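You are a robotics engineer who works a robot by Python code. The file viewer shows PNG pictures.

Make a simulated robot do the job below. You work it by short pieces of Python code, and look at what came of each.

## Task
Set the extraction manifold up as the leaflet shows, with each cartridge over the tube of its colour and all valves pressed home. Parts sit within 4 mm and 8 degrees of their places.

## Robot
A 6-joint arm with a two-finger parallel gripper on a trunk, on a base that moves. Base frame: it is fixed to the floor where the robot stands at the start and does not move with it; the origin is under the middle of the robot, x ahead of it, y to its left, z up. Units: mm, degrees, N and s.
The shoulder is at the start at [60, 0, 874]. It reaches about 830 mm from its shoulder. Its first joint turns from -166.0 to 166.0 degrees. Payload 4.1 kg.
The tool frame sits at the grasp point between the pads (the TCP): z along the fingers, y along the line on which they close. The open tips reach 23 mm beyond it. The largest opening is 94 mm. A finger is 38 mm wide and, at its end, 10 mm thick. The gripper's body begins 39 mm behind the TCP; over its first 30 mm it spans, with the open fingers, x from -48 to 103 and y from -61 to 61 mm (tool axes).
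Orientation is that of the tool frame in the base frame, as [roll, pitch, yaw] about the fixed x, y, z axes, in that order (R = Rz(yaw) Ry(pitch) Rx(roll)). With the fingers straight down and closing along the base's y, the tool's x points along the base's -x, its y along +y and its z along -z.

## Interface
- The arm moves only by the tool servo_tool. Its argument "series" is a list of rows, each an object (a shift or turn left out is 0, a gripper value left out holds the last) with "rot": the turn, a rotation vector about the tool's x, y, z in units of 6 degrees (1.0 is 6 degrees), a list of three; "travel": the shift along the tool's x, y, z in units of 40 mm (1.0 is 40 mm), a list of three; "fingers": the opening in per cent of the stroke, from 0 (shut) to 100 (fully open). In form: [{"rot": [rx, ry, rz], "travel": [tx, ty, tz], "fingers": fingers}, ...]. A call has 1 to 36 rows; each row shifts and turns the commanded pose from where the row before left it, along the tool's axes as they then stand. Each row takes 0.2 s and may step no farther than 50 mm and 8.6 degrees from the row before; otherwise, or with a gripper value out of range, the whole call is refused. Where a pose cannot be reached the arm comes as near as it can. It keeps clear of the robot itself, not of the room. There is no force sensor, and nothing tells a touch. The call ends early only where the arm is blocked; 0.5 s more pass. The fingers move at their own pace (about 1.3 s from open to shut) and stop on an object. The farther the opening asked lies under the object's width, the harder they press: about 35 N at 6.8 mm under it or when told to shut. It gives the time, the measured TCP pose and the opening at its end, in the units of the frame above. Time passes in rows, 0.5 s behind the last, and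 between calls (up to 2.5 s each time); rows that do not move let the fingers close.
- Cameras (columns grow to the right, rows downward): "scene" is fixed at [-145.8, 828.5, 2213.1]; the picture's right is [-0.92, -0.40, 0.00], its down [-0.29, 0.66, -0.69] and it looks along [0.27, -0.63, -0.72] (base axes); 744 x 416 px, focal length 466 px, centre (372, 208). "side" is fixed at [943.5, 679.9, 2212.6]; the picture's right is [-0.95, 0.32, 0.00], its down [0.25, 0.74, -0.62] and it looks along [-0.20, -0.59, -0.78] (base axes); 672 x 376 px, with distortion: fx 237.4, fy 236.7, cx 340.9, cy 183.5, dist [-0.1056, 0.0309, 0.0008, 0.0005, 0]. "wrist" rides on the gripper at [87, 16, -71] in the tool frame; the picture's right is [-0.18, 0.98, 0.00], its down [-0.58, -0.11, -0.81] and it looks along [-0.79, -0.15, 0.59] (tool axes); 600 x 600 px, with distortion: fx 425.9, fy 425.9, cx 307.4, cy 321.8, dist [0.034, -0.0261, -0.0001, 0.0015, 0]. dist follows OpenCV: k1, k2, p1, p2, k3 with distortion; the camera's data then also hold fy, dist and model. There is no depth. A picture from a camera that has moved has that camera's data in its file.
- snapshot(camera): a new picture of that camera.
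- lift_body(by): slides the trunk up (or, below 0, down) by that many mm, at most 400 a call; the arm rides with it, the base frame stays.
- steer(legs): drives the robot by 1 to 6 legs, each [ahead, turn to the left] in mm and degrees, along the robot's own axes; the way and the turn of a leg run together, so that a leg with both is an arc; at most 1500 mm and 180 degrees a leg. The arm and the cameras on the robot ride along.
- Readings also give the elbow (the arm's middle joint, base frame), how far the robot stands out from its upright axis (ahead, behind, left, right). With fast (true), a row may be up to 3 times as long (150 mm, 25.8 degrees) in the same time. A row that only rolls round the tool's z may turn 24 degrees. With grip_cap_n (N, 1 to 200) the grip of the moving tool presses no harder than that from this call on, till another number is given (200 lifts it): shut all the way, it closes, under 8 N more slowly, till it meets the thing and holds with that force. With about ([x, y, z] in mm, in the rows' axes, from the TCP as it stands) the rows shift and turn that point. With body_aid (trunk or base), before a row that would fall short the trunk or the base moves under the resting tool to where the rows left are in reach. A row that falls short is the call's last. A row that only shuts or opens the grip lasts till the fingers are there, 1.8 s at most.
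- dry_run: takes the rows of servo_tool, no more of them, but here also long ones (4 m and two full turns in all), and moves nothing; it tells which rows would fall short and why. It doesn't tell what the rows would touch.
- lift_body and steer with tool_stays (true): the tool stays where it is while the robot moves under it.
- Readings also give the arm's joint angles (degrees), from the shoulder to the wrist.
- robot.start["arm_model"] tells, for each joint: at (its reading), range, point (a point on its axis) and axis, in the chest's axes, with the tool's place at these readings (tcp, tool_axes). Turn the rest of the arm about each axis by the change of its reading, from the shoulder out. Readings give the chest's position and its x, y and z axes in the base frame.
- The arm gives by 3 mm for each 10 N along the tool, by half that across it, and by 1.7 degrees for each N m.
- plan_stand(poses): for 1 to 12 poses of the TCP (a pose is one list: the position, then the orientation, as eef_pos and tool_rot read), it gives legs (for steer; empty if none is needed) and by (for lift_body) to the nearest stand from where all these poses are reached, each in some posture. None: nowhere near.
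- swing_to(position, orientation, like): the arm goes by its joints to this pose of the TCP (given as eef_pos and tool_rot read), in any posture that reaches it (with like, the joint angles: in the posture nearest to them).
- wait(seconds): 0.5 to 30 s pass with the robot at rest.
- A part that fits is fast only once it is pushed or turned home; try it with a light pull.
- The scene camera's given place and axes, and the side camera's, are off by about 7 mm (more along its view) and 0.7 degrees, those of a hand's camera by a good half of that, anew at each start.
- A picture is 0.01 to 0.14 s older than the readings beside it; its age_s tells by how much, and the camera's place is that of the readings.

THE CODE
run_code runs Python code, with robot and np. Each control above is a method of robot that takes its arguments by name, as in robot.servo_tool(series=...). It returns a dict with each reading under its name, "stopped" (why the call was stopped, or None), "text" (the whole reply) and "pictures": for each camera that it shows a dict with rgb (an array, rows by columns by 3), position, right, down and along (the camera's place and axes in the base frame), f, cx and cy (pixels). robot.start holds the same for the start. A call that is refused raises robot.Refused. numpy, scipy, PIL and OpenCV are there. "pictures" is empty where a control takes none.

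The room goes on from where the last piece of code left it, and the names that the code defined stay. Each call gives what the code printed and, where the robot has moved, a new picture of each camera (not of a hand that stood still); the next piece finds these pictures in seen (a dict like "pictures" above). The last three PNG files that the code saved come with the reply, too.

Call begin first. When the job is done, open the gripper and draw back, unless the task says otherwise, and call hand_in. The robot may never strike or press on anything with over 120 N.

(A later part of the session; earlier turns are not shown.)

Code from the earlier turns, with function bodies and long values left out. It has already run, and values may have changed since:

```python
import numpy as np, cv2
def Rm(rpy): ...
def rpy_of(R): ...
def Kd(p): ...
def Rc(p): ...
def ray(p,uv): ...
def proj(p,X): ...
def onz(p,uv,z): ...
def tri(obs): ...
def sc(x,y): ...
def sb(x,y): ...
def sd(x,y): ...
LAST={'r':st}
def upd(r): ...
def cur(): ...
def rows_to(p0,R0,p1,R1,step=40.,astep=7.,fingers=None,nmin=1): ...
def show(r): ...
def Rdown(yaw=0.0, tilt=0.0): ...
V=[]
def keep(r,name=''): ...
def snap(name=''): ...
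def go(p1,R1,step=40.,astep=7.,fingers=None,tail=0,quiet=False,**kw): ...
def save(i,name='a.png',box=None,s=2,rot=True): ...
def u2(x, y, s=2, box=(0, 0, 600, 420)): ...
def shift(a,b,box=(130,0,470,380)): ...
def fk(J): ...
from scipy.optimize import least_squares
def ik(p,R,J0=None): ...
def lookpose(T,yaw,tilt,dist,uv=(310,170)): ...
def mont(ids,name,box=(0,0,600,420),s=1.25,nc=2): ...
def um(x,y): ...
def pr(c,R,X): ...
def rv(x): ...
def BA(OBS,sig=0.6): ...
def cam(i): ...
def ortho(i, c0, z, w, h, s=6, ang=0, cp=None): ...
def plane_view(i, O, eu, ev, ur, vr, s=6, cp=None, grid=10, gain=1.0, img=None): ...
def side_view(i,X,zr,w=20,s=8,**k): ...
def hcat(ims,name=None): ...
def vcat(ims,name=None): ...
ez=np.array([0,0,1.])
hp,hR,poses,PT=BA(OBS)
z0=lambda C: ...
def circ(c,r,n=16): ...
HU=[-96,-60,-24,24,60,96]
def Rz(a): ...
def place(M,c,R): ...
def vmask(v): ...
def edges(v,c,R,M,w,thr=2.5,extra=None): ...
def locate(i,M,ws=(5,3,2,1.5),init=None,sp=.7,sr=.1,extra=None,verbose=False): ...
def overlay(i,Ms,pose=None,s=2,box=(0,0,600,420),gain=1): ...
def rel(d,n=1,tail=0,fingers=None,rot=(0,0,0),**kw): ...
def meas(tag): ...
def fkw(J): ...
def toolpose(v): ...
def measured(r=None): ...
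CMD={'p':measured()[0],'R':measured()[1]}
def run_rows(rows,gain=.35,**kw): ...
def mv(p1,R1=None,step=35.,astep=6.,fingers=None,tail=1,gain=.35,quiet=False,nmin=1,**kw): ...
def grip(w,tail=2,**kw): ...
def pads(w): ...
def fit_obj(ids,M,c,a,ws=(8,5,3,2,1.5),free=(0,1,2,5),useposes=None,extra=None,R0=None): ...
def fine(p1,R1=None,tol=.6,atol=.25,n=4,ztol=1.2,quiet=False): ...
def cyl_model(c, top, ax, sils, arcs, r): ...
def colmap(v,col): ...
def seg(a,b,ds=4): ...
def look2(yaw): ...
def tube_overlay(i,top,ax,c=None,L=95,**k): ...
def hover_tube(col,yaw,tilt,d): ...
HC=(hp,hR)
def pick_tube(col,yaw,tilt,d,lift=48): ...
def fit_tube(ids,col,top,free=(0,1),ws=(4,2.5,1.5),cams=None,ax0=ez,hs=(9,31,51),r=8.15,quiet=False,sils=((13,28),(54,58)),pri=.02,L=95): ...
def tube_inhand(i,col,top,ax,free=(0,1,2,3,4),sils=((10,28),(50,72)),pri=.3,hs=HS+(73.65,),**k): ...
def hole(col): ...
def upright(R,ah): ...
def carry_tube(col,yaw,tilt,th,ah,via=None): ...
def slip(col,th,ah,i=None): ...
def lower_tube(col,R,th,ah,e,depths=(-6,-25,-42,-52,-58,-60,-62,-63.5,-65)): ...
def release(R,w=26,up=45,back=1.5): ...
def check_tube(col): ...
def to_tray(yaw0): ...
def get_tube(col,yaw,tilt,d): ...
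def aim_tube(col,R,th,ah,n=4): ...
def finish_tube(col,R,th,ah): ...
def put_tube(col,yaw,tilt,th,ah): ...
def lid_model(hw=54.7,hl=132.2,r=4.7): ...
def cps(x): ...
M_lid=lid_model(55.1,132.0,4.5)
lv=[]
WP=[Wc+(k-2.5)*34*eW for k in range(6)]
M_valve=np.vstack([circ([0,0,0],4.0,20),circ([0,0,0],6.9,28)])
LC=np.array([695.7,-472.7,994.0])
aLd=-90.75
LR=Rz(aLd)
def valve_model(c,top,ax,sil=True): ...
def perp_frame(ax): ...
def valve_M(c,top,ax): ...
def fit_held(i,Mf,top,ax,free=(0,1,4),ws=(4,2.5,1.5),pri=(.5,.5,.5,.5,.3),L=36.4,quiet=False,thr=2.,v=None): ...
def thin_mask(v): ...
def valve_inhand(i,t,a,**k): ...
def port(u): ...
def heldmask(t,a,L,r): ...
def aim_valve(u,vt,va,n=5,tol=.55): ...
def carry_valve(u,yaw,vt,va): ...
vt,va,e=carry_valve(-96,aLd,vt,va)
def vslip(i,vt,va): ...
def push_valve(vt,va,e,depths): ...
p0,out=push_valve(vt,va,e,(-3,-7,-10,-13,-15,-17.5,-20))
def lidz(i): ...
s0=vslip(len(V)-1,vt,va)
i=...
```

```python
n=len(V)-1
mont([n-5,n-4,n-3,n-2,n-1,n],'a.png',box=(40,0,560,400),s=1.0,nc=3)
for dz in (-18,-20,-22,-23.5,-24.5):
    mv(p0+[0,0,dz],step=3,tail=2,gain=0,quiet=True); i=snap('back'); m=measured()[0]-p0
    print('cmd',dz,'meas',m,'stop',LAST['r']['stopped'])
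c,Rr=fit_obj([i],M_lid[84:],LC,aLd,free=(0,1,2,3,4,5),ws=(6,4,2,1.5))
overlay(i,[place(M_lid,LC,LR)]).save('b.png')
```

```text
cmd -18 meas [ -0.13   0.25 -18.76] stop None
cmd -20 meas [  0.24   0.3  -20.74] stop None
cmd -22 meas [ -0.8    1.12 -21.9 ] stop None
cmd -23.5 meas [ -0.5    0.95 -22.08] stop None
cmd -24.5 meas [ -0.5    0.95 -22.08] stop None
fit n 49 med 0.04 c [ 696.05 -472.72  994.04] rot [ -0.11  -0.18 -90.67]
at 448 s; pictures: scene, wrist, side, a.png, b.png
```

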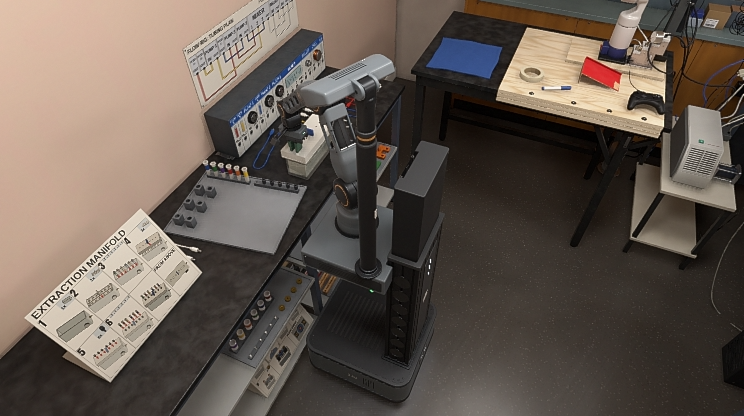

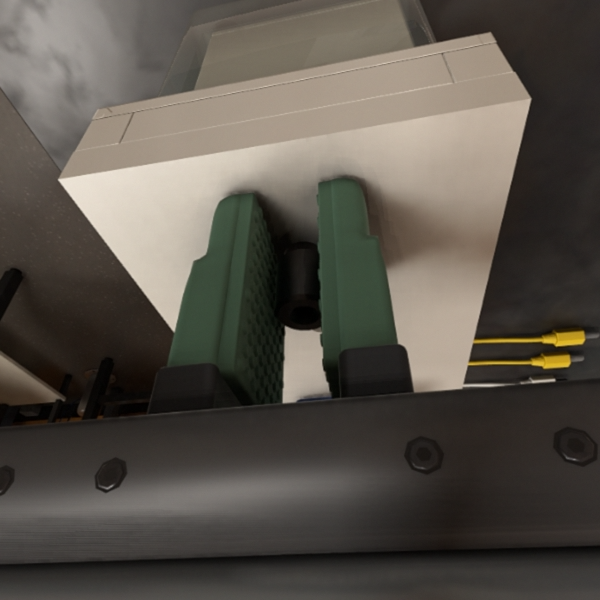

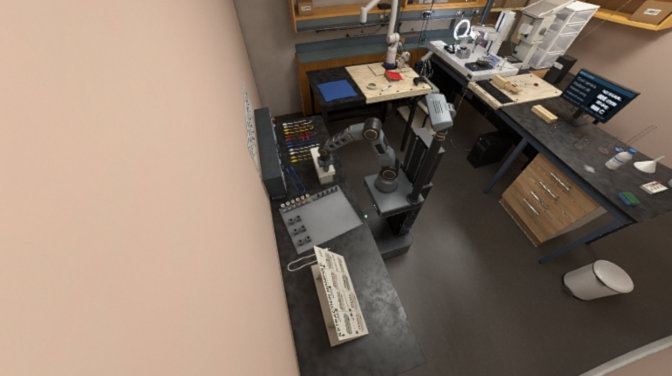

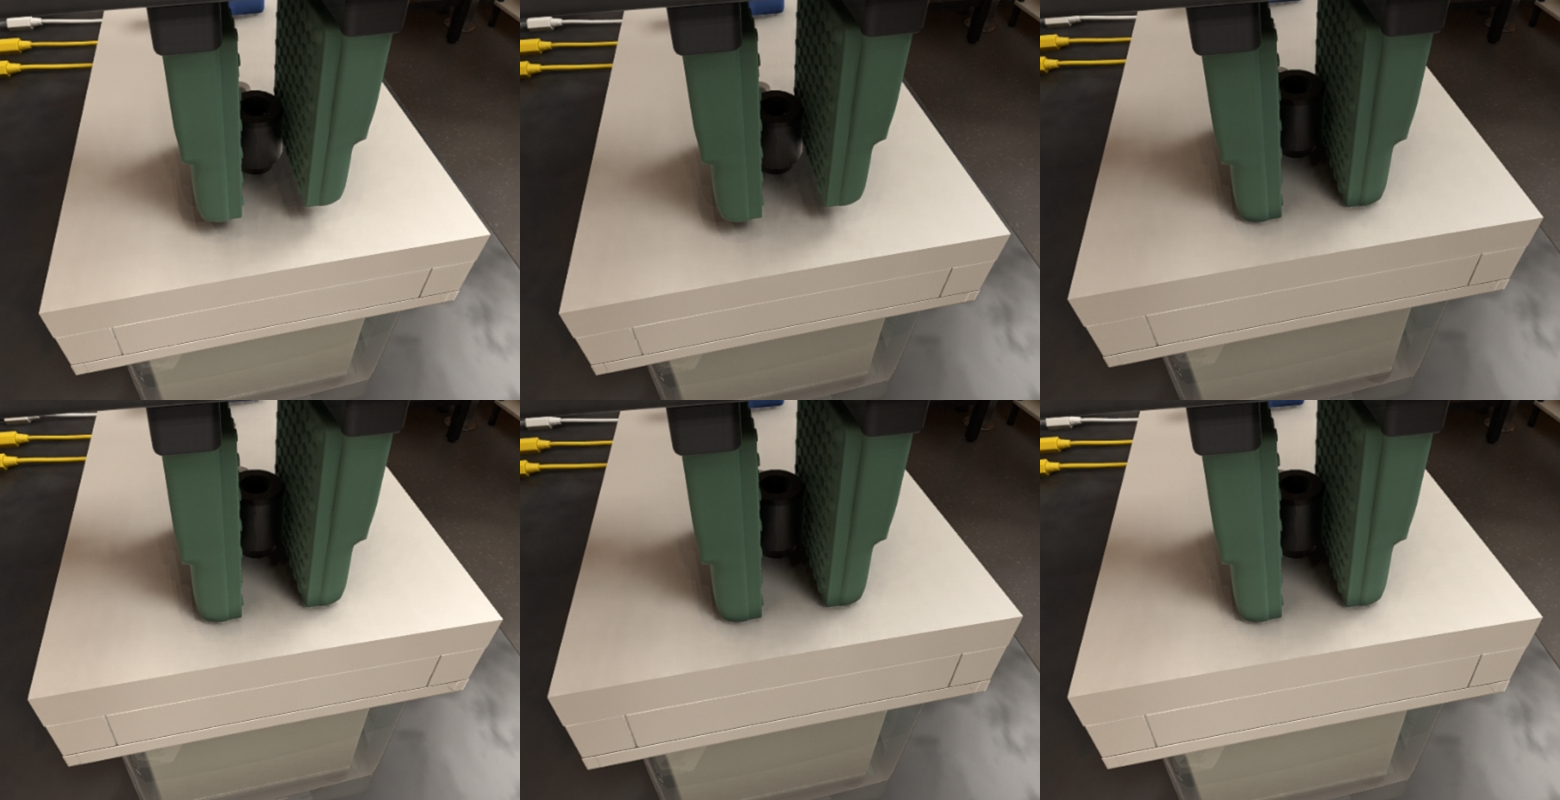

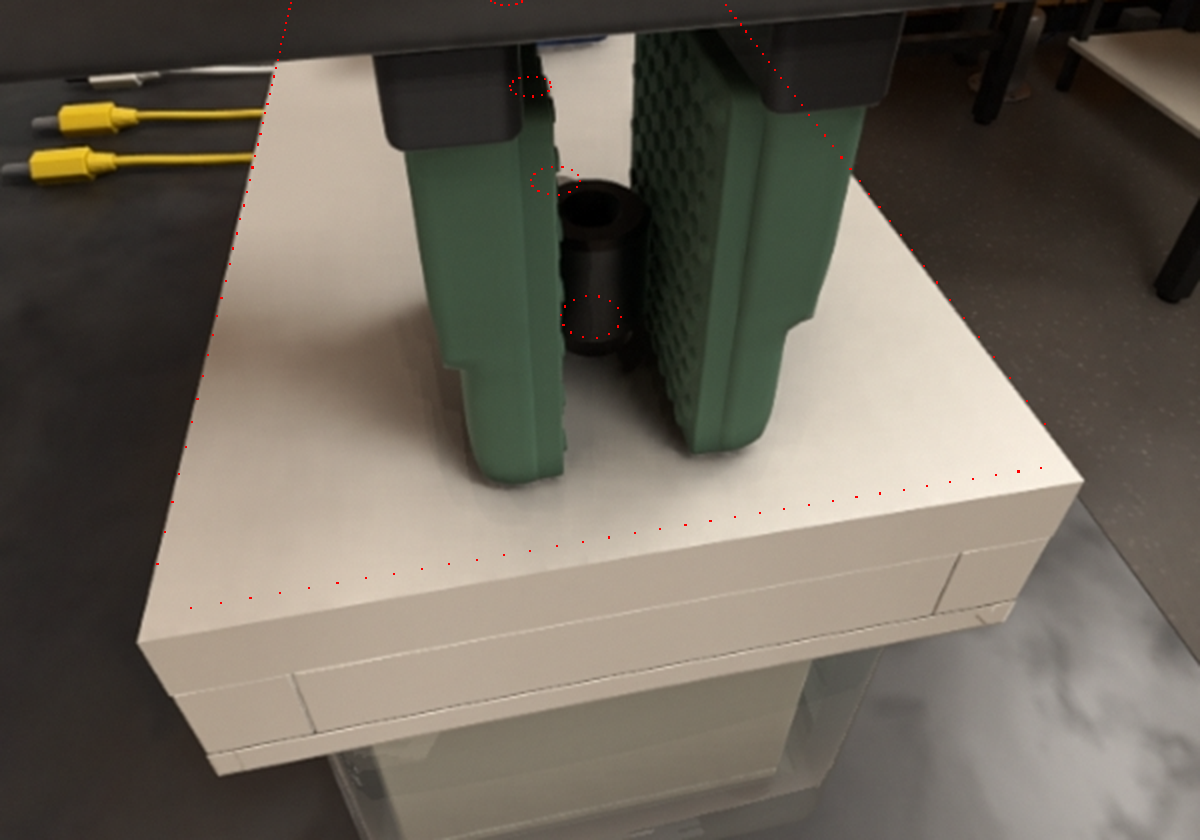

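```python
mv(p0+[0,0,-22.5],tail=1,gain=0,quiet=True); grip(28); print(measured()[0]-p0)
mv(CMD['p']+[0,0,60],step=12,tail=1)
def lid_view():
    p,R=lookpose(LC,0,-10,300); mv(p,R,fingers=100,tail=3); i=snap('lid view')
    c,R=fit_obj([i],M_lid[84:],LC,aLd,free=(0,1,2,3,4,5),ws=(6,3,2,1.5)); return i,c,R
i,c,R=lid_view()
overlay(i,[place(M_lid,c,R)]).save('a.png')
```

```text
grip 28.8 t 449.9 e [-0.17  0.25 -0.72]
[ -0.17   0.25 -23.22]
t 451.5 at [ 697.12 -369.26 1077.25] err [-0.64  0.38 -0.73] aerr [0.06 0.02 0.02] grip 28.8 trunk 47.0
t 455.4 at [ 648.92 -459.99 1180.26] err [-0.73  0.06 -1.49] aerr [-0.12 -0.18  0.03] grip 93.9 trunk 47.0
fit n 182 med 0.14 c [ 695.09 -471.93  995.2 ] rot [ -0.08   0.59 -90.81]
at 455 s; pictures: scene, wrist, side, a.png
```

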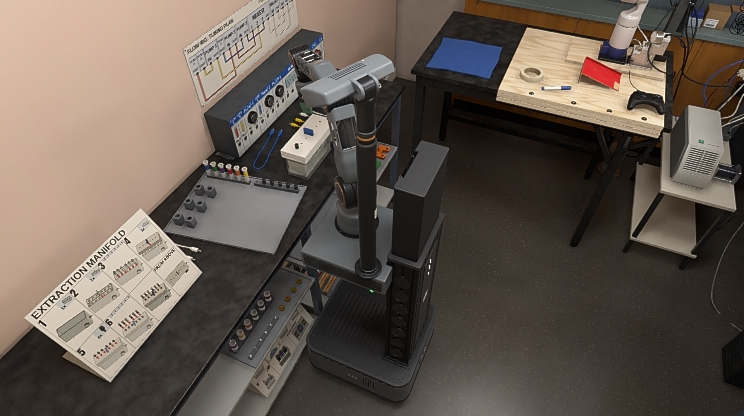

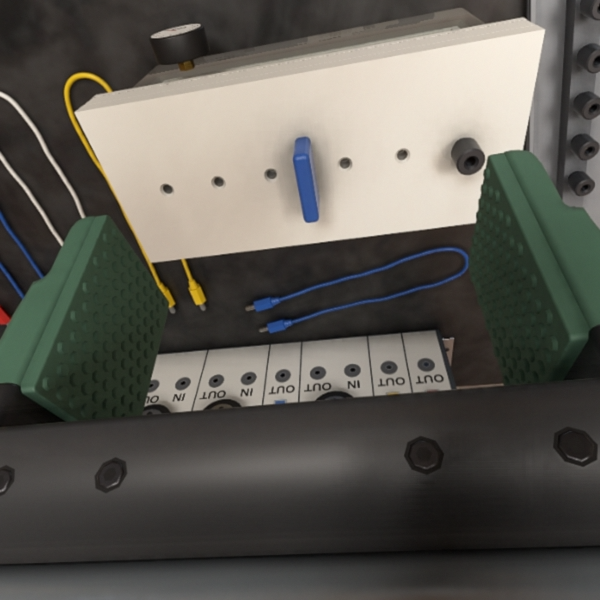

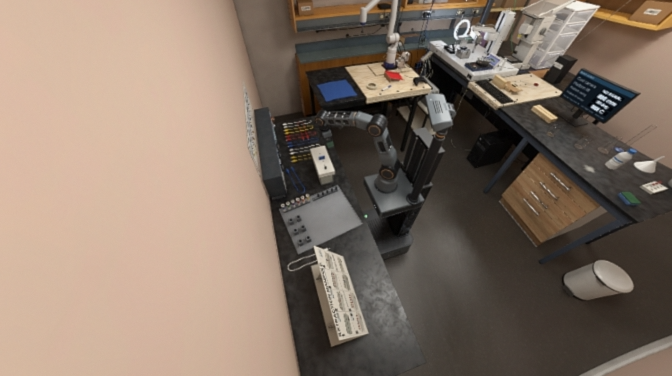

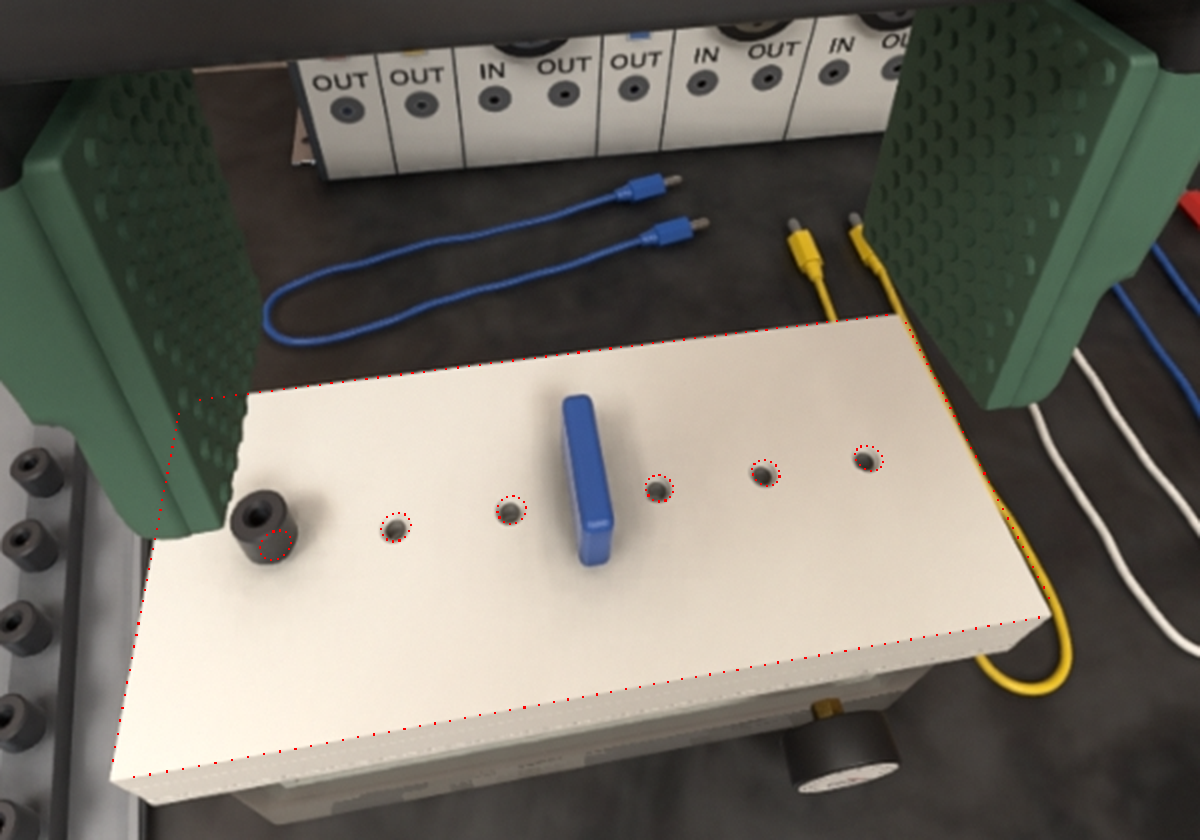

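```python
def lid_M(filled=()):
    return np.vstack([circ([u,0,0],4.5,14) for u in HU if u not in filled]+[M_lid[84:]])
M5=lid_M([-96])
c,R=fit_obj([i],M5,[695.1,-470.8,995],aLd,free=(0,1,2,3,4,5),ws=(3,2,1.5,1.5))
lv2=[i]
for a in [(LC+[0,30,0],-40,-10,300),(LC+[0,-10,0],40,-10,300)]:
    p,R=lookpose(*a); mv(p,R,tail=3); lv2.append(snap('lid on'))
    fit_obj(lv2[-1:],M5,[695.1,-470.8,995],aLd,free=(0,1,2,3,4,5),ws=(5,3,2,1.5))
c,R=fit_obj(lv2,M5,[695.1,-470.8,995],aLd,free=(0,1,2,3,4,5),ws=(4,2,1.5,1.5))
print('before');fit_obj(lv,M_lid,LC,aLd,free=(0,1,2,3,4,5),ws=(3,2,1.5,1.5))
hcat([overlay(k,[place(M5,c,R)],s=1.4) for k in lv2[1:]],'a.png')
```

```text
fit n 237 med 0.21 c [ 695.34 -471.33  994.53] rot [ -0.42   0.24 -90.92]
t 457.5 at [ 668.41 -403.76 1183.27] err [-0.14 -0.35  1.52] aerr [ 0.05 -0.33  0.02] grip 93.9 trunk 47.0
fit n 210 med 0.09 c [ 696.03 -470.8   994.5 ] rot [ -0.26   0.19 -90.85]
t 461.0 at [ 653.38 -503.15 1180.12] err [ 1.09 -0.54 -1.63] aerr [ 0.29  0.22 -0.2 ] grip 93.9 trunk 47.0
fit n 217 med 0.09 c [ 695.08 -471.69  993.84] rot [ -0.01   0.1  -90.86]
fit n 654 med 0.59 c [ 695.56 -471.34  993.86] rot [ -0.3   -0.13 -90.93]
before
fit n 639 med 0.32 c [ 695.67 -472.59  993.65] rot [ -0.06  -0.43 -90.75]
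at 461 s; pictures: scene, wrist, side, a.png
```

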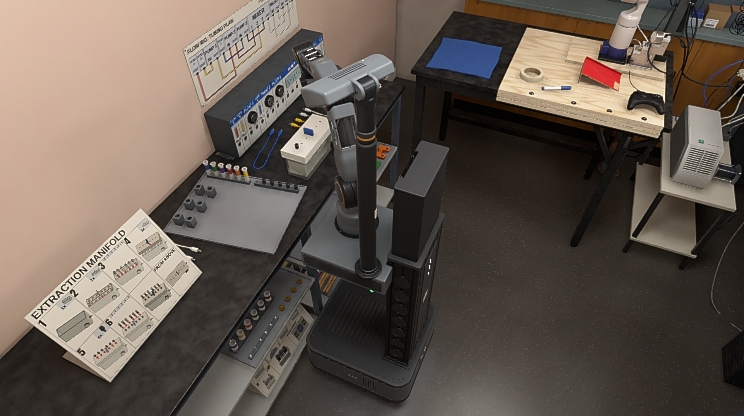

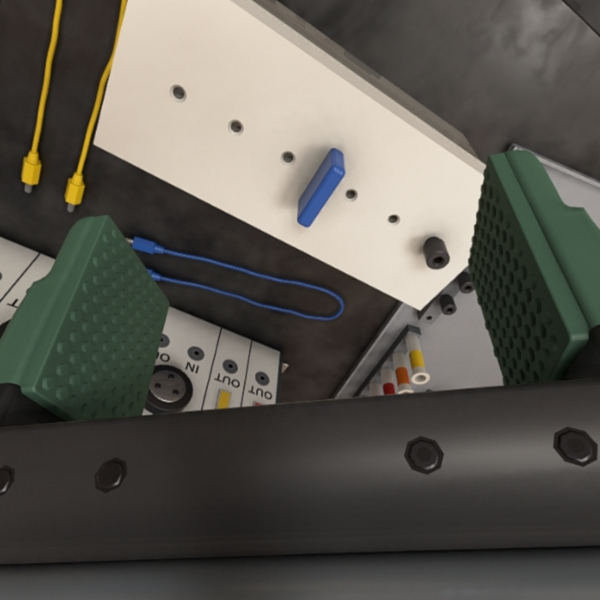

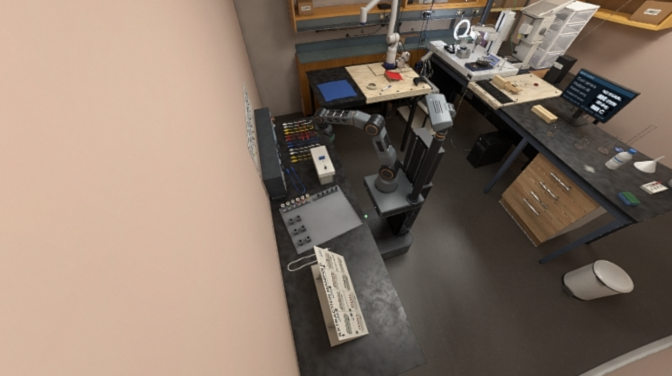

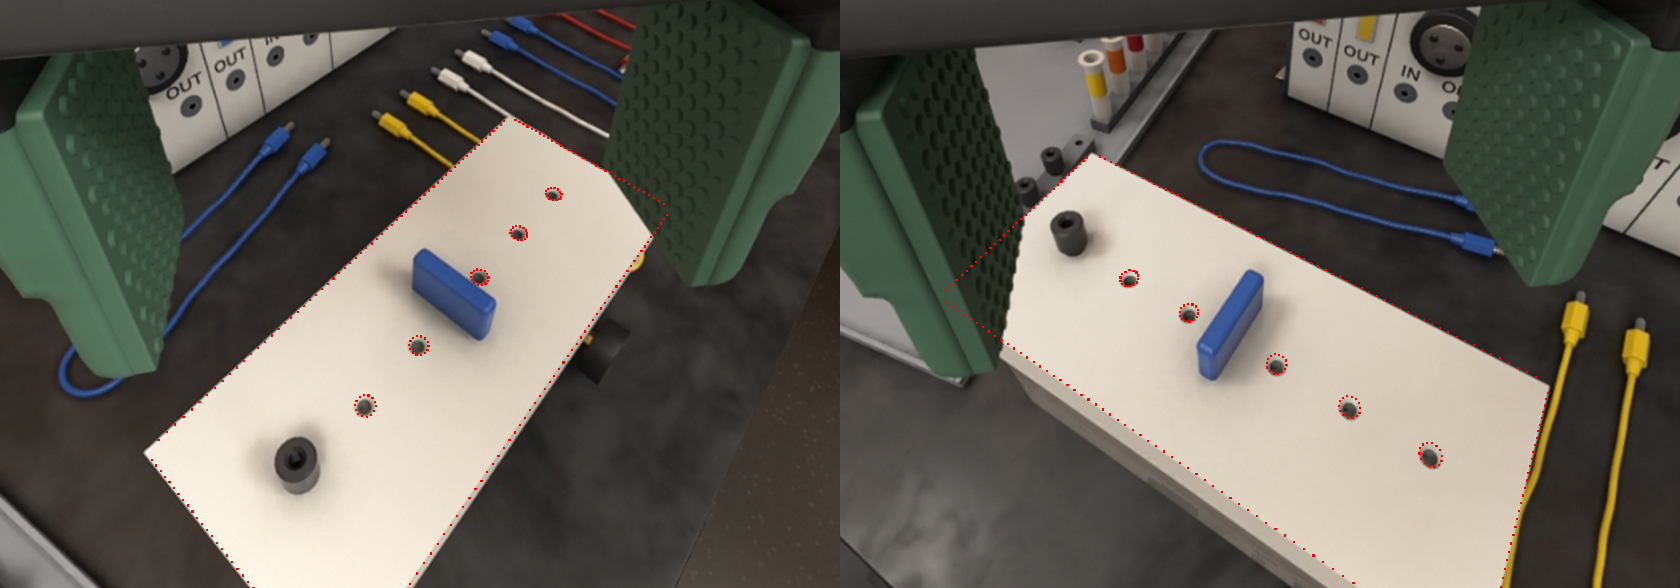

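```python
LC=np.array([695.5,-471.3,994.0]); aLd=-90.87; LR=Rz(aLd); FILLED=[-96]
for k in lv2: fit_obj([k],M_valve,port(-96)+[0,0,21.5],0,free=(0,1),ws=(4,2,1.5))
fit_obj(lv2,M_valve,port(-96)+[0,0,21.5],0,free=(0,1,2),ws=(4,2,1.5)); print(port(-96))
def get_valve(k,yaw=8.94,d=6,w=32):
    Rg=Rdown(yaw,0); p=WP[k]-d*look2(yaw)
    if CMD['p'][2]<1095: mv(np.r_[CMD['p'][:2],1100],step=28,tail=0,quiet=True,gain=0)
    mv(np.r_[p[:2],1100],Rg,fingers=w/.94,tail=1,quiet=True); mv(p+[0,0,42],Rg,step=25,tail=1,quiet=True); fine(p+[0,0,42],Rg,n=1,tol=1,atol=.5)
    i=snap('W hover'); c,_=fit_obj([i],M_valve,WP[k],0,free=(0,1),ws=(5,3,2))
    overlay(i,[place(M_valve,WP[k],np.eye(3))],gain=1.6,s=1.5).save('b.png')
    if np.linalg.norm(c-WP[k])>2: raise Exception('valve moved')
    mv(p+[0,0,10],Rg,step=8,quiet=True); fine(p+[0,0,10],Rg,n=3,ztol=.8,tol=.8,atol=.4)
    i=snap('W at'); c,_=fit_obj([i],M_valve,WP[k],0,free=(0,1),ws=(5,3,2))
    if np.linalg.norm(c-WP[k])>2.5: raise Exception('valve moved')
    r=grip(0,tail=3); i=snap('W grip'); q,Q=toolpose(V[i]); vt=Q.T@(WP[k]-q); va=Q.T@ez; print('exp',vt)
    if not 13.5<r['grip_width']<16: raise Exception('grip width')
    mv(CMD['p']+[0,0,28],Rg,step=6,tail=2,quiet=True); i=snap('W lifted')
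    return valve_inhand(i,vt,va)
def aim_valve(u,vt,va,n=3,tol=.8):
    Ml=lid_M(FILLED)
    for k in range(n):
        i=snap('over port'); t,a=valve_inhand(i,vt,va,quiet=k>0)
        c,Rr=fit_obj([i],Ml,LC,aLd,free=(0,1,5),ws=(4,2,1.5),extra=heldmask(t,a,36,22))
        pp,Q=toolpose(V[i]); e=pp+Q@(t-36.4*a)-(c+Rr@np.array([u,0,0])); q,Qm=measured(); e2=q+Qm@(t-36.4*a)-port(u); print('aim',e,'by readings',e2)
        e=.7*e+.3*e2
        if np.linalg.norm(e[:2])<tol or k==n-1 or np.linalg.norm(e[:2])>4: break
        mv(CMD['p']-.8*np.r_[e[:2],0],tail=2,gain=0,quiet=True)
    overlay(i,[place(Ml,c,Rr),place(valve_M(hp,t,a),pp,Q)],s=3,box=(170,60,430,330),gain=1.1).save('a.png')
    return t,a,e
vt,va=get_valve(4)
vt,va,e=carry_valve(96,aLd,vt,va)
```

```text
fit n 41 med 0.16 c [ 697.5  -375.34 1015.5 ] rot [0. 0. 0.]
fit n 40 med 0.45 c [ 698.08 -375.3  1015.5 ] rot [0. 0. 0.]
fit n 45 med 0.29 c [ 696.92 -375.54 1015.5 ] rot [0. 0. 0.]
fit n 121 med 0.39 c [ 697.51 -375.43 1015.43] rot [0. 0. 0.]
[ 696.96 -375.31  994.  ]
fine 1 t 465.9 err [-0.53 -0.13  0.55] aerr [0.09 0.06 0.07]
fit n 37 med 0.29 c [ 790.81 -246.71  902.93] rot [0. 0. 0.]
fine 2 t 468.4 err [-0.02  0.1  -0.68] aerr [0.09 0.06 0.07]
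fit n 47 med 0.27 c [ 790.59 -246.15  902.93] rot [0. 0. 0.]
grip 14.3 t 470.0 e [-0.02  0.1  -0.68]
exp [-6.08 -0.03  9.36]
held n 51 med 0.2 top [-5.45  0.16  9.36] tip [-5.75  0.1  45.76]
fine 1 t 479.8 err [-0.17 -0.39  1.02] aerr [-0.26  0.18 -0.03]
held n 45 med 0.21 top [-5.42  0.12  9.36] tip [-5.79  0.06 45.76]
fit n 70 med 0.3 c [ 696.45 -470.35  994.  ] rot [  0.     0.   -90.96]
aim [-1.4  -1.61  5.45] by readings [-0.36 -0.64  5.54]
fit n 71 med 0.18 c [ 696.76 -470.74  994.  ] rot [  0.     0.   -90.88]
aim [-0.88  0.17  5.55] by readings [0.56 0.95 5.66]
at 481 s; pictures: scene, wrist, side, b.png, a.png
```

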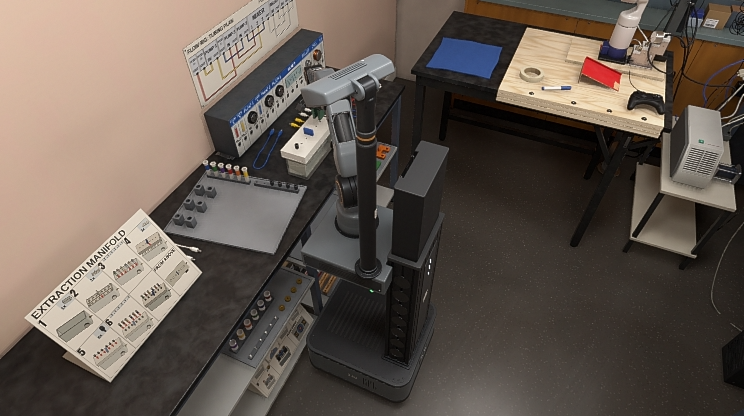

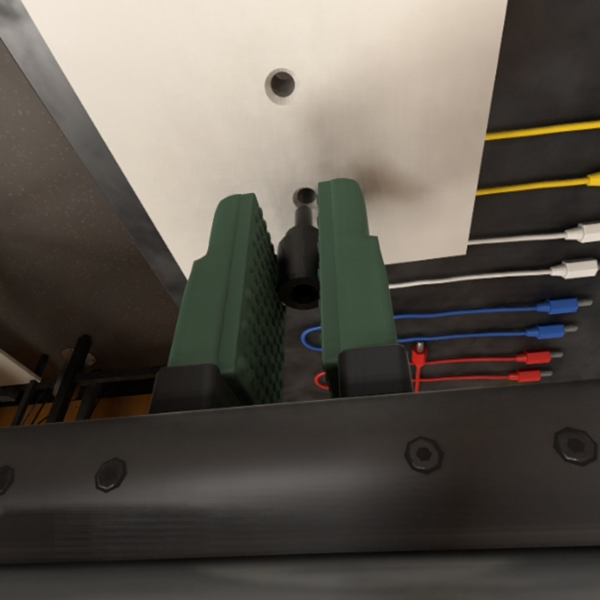

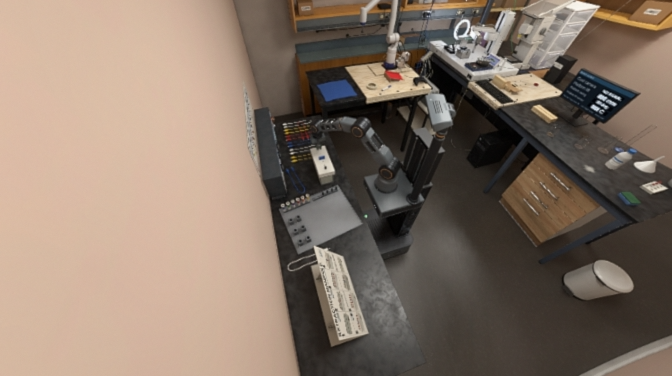

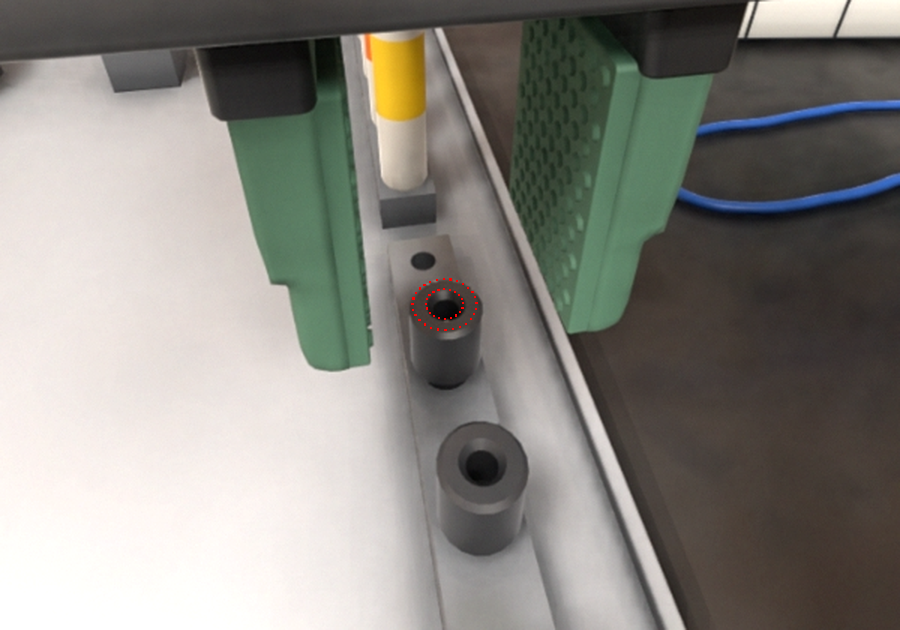

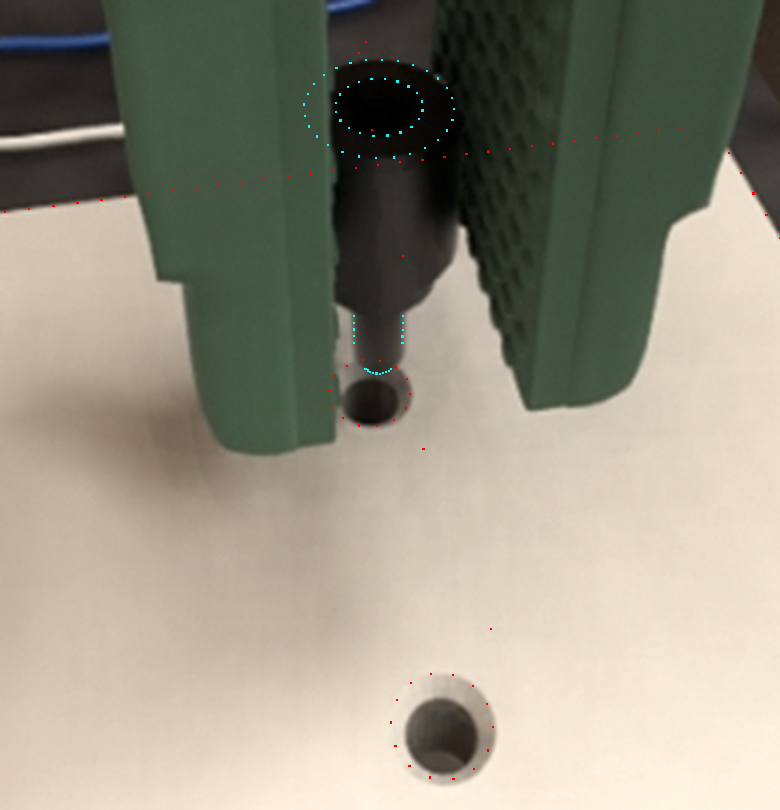

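```python
def push_valve(vt,va,e,depths=(-3,-8,-13,-17.5,-20.5,-22.5)):
    q,Q=measured(); p0=CMD['p']-np.r_[.7*e[:2],0]; p0[2]=q[2]-e[2]; CMD['p'][2]=(CMD['p'][2]+q[2])/2
    for dz in depths:
        mv(p0+[0,0,dz],step=3,tail=2,gain=0,quiet=True); i=snap('push'); m=measured()[0]-p0
        print('cmd',dz,'meas',m,'stop',LAST['r']['stopped'])
        if (dz>-9 and m[2]-dz>3.2) or m[2]<-17.5: break
    save(i,'c.png',box=(170,110,430,380),s=3)
    return p0,m[2]
def let_go(p0,zm,w=27,up=45):
    mv(p0+[0,0,zm-1.2],step=4,tail=2,gain=0,quiet=True); print('rest',measured()[0]-p0); grip(w)
    mv(CMD['p']+[0,0,up],step=10,tail=1,quiet=True)
def valve_check(u):
    i=snap('valve set'); c,_=fit_obj([i],M_valve,port(u)+[0,0,21.5],0,free=(0,1),ws=(5,3,2)); print('valve-port',c-port(u)); return i
p0,zm=push_valve(vt,va,np.array([-.88,.3,5.55]))
if -17.5<zm<-14:
    let_go(p0,zm); FILLED.append(96); i=valve_check(96); save(i,'a.png',box=(0,0,600,420),s=1.6)
```

```text
cmd -3 meas [-1.16 -0.6  -3.61] stop None
cmd -8 meas [-0.31 -0.84 -7.22] stop None
cmd -13 meas [ -0.31  -0.09 -10.56] stop None
cmd -17.5 meas [ -0.45  -0.19 -14.41] stop None
cmd -20.5 meas [ -0.31  -0.34 -15.75] stop None
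cmd -22.5 meas [ -0.58  -0.78 -15.47] stop None
rest [ -0.37  -0.25 -15.58]
grip 27.3 t 487.8 e [ 0.75  0.8  -6.1 ]
fit n 39 med 0.18 c [ 695.53 -566.57 1015.5 ] rot [0. 0. 0.]
valve-port [ 1.49  0.72 21.5 ]
at 489 s; pictures: scene, wrist, side, c.png, a.png
```

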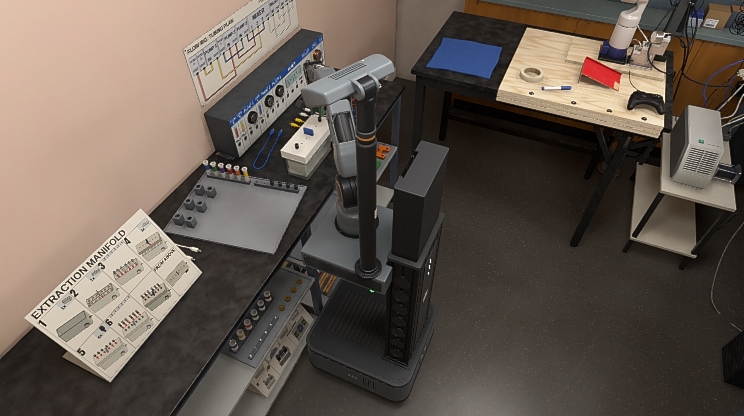

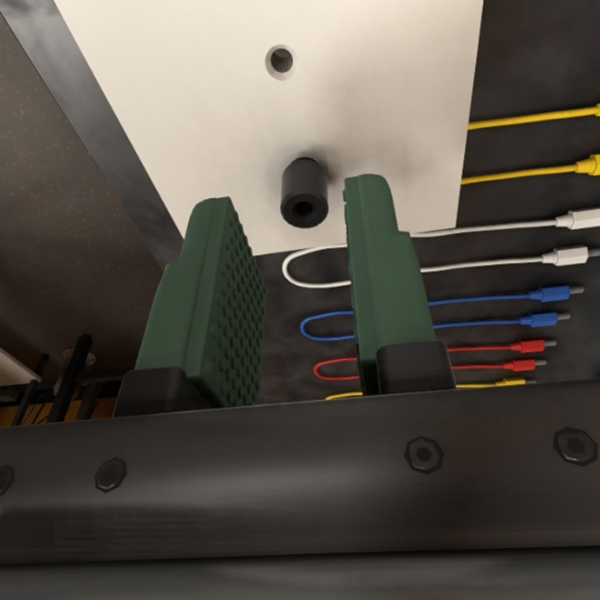

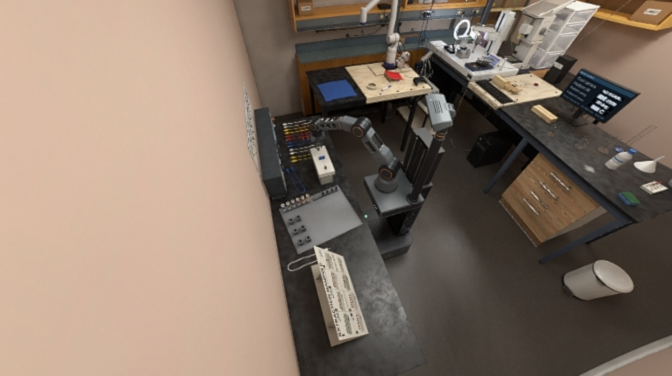

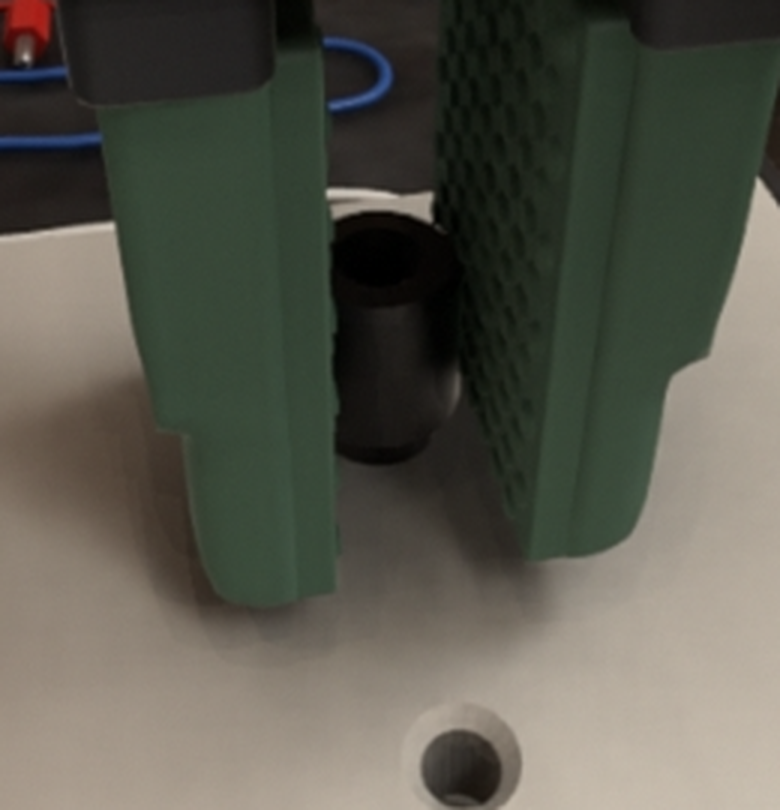

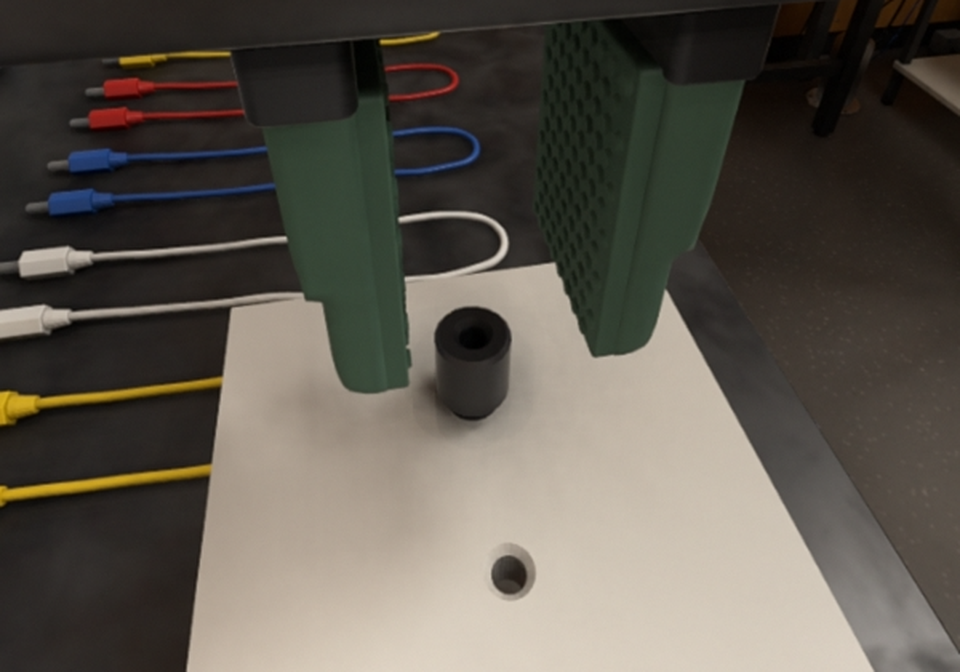

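```python
print(LAST['e'])
LC=np.array([696.1,-471.0,994.0]); aLd=-90.8; LR=Rz(aLd)
def let_go(p0,zm,w=27,up=45):
    mv(p0+[0,0,zm+.5],step=4,tail=4,gain=0,quiet=True); print('rest',measured()[0]-p0); grip(w)
    mv(CMD['p']+[0,0,up],step=10,tail=1,quiet=True); print('after rise',LAST['e'])
def put_valve(u,yaw,vt,va):
    vt,va,e=carry_valve(u,yaw,vt,va)
    if np.linalg.norm(e[:2])>1.3: raise Exception('aim off')
    p0,zm=push_valve(vt,va,e,depths=(-3,-8,-15,-19,-21.5))
    if not -17.5<zm<-14.3: raise Exception('not home')
    let_go(p0,zm); FILLED.append(u); i=valve_check(u); save(i,'b.png',box=(0,0,600,420),s=1.6)
vt,va=get_valve(3)
put_valve(60,aLd,vt,va)
```

```text
[-0.53 -0.41 -1.39]
fine 1 t 496.6 err [0.14 0.11 0.6 ] aerr [ 0.19 -0.13 -0.05]
fit n 38 med 0.37 c [ 758.33 -251.78  902.93] rot [0. 0. 0.]
fine 2 t 499.5 err [0.45 0.38 0.59] aerr [-0.25  0.09 -0.02]
fit n 46 med 0.31 c [ 758.17 -251.33  902.93] rot [0. 0. 0.]
grip 14.1 t 501.1 e [0.48 0.41 0.53]
exp [-5.44 -0.25 10.65]
held n 51 med 0.26 top [-6.06  0.08 10.65] tip [-6.23  0.24 47.05]
fine 2 t 511.2 err [-0.16 -0.36 -0.26] aerr [0.02 0.05 0.16]
held n 46 med 0.27 top [-6.07  0.06 10.65] tip [-6.2   0.21 47.05]
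fit n 81 med 0.65 c [ 696.74 -469.9   994.  ] rot [  0.     0.   -90.89]
aim [-1.03 -1.45  4.43] by readings [-0.21 -0.31  4.24]
fit n 84 med 0.65 c [ 696.8  -470.06  994.  ] rot [  0.     0.   -90.92]
aim [-0.06 -1.14  4.29] by readings [0.58 0.26 4.11]
cmd -3 meas [ 0.51 -0.77 -3.  ] stop None
cmd -8 meas [ 0.1  -0.62 -6.57] stop None
cmd -15 meas [  0.29  -1.77 -11.21] stop None
cmd -19 meas [  0.52  -1.67 -14.82] stop None
cmd -21.5 meas [  0.92  -1.13 -15.96] stop None
rest [  0.37  -0.79 -15.94]
grip 27.2 t 518.9 e [ 0.53  0.76 -5.33]
after rise [-2.55 -0.7   0.34]
fit n 37 med 0.23 c [ 695.34 -529.75 1015.5 ] rot [0. 0. 0.]
valve-port [ 0.07  1.24 21.5 ]
at 520 s; pictures: scene, wrist, side, a.png, c.png, b.png
```

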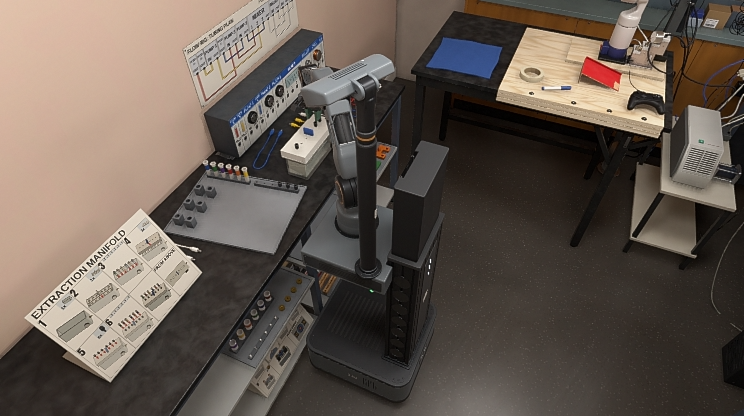

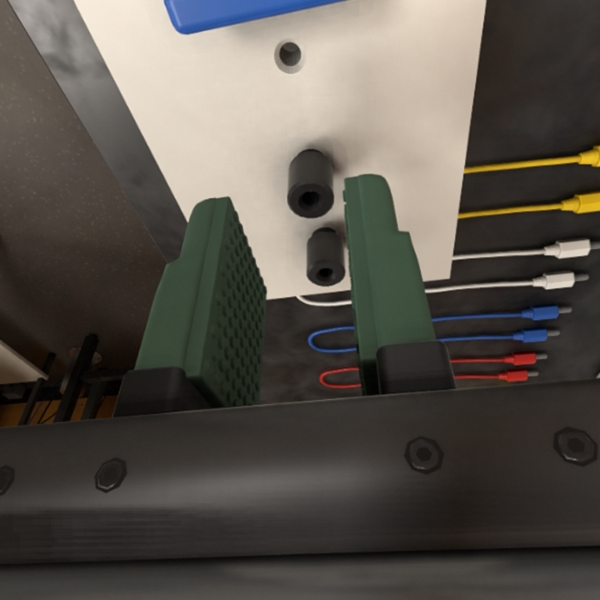

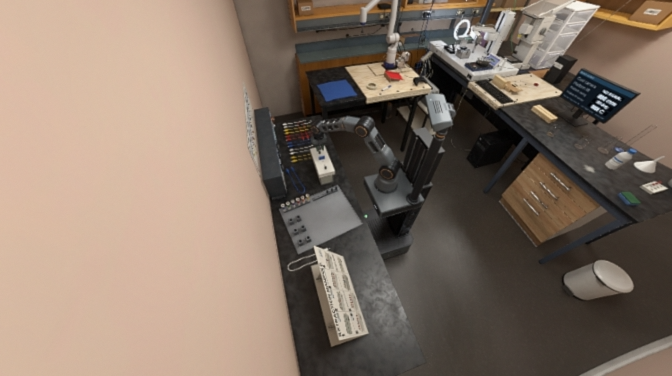

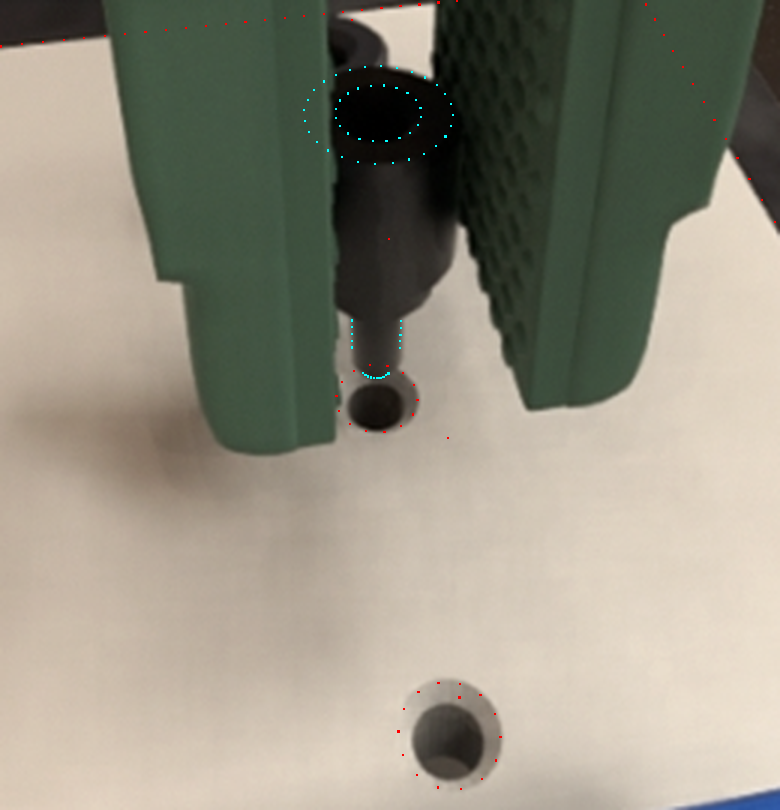

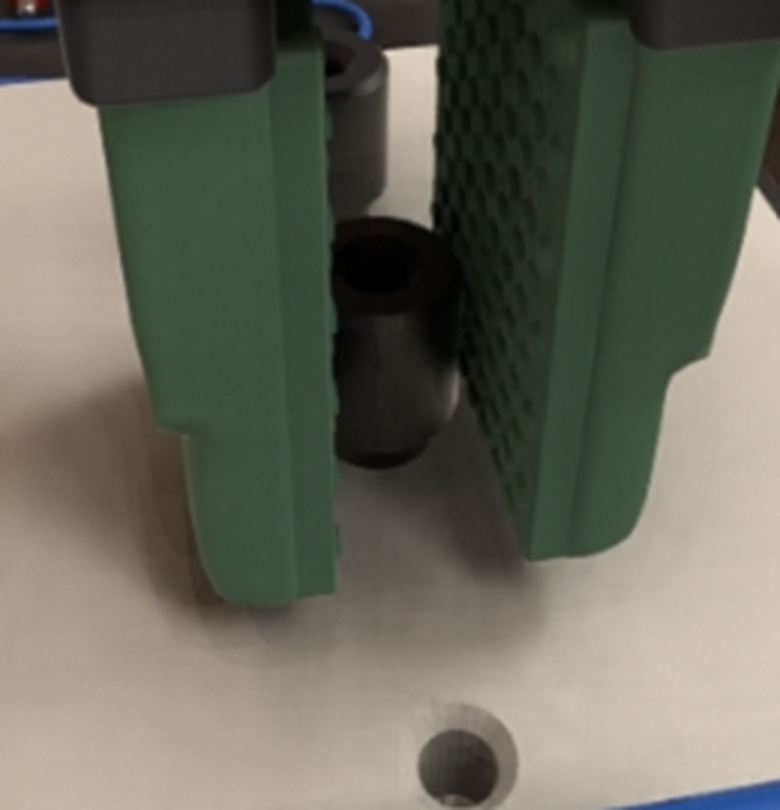

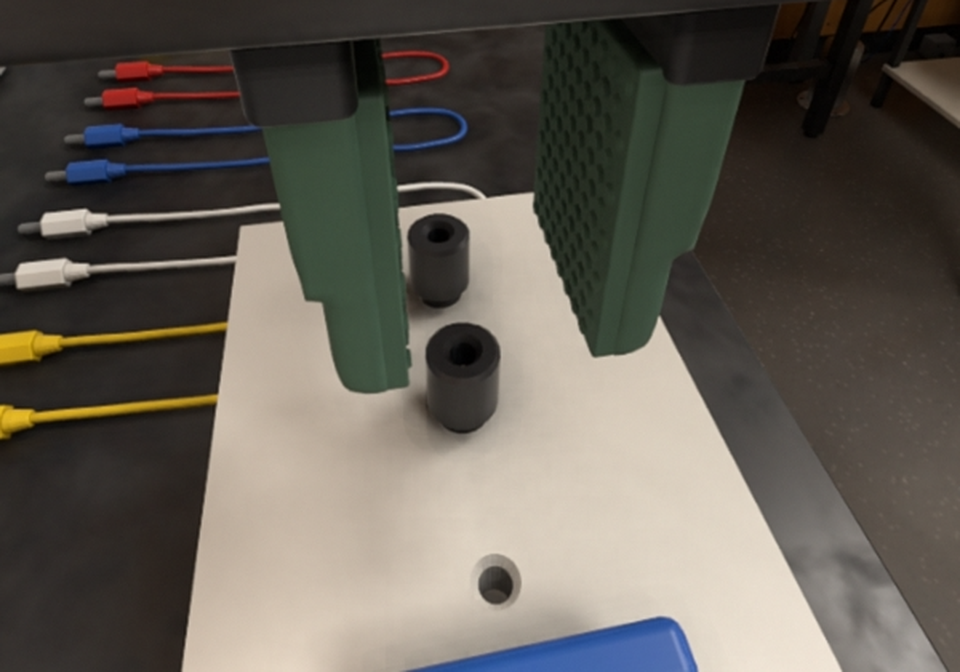

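```python
vt,va=get_valve(2,yaw=-81.06,d=6,w=23)
put_valve(-60,aLd,vt,va)
```

```text
fine 0 t 525.5 err [ 0.38 -0.54  0.1 ] aerr [0.19 0.12 0.36]
fit n 35 med 0.33 c [ 724.59 -256.7   902.93] rot [0. 0. 0.]
fine 2 t 528.2 err [-0.56  0.11  0.72] aerr [-0.19  0.16  0.08]
fit n 37 med 0.4 c [ 724.32 -256.91  902.93] rot [0. 0. 0.]
grip 14.2 t 529.6 e [-0.32  0.06  0.69]
exp [-6.22  0.37 10.95]
held n 41 med 0.3 top [-6.49  0.13 10.95] tip [-6.24  0.21 47.35]
fine 1 t 537.2 err [-0.51  0.19  0.13] aerr [-0.26  0.07 -0.09]
held n 46 med 0.32 top [-6.53  0.15 10.95] tip [-6.36  0.23 47.35]
fit n 79 med 0.43 c [ 696.3  -470.25  994.  ] rot [  0.     0.   -90.84]
aim [-0.79 -1.08  4.62] by readings [-0.56 -0.14  4.66]
fit n 80 med 0.16 c [ 696.47 -471.03  994.  ] rot [  0.     0.   -90.74]
aim [-0.67  0.17  5.48] by readings [-0.17  0.52  5.35]
cmd -3 meas [-0.88  0.47 -2.27] stop None
cmd -8 meas [-0.93  0.52 -6.78] stop None
cmd -15 meas [ -1.17  -0.29 -11.36] stop None
cmd -19 meas [ -0.51  -0.32 -15.99] stop None
cmd -21.5 meas [ -0.51  -0.32 -15.99] stop None
rest [ -0.64  -0.14 -16.33]
grip 27.4 t 545.1 e [-0.24  0.34 -5.51]
after rise [-0.42  0.71  0.27]
fit n 41 med 0.3 c [ 696.97 -410.77 1015.5 ] rot [0. 0. 0.]
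valve-port [ 0.04  0.24 21.5 ]
at 546 s; pictures: scene, wrist, side, a.png, c.png, b.png
```

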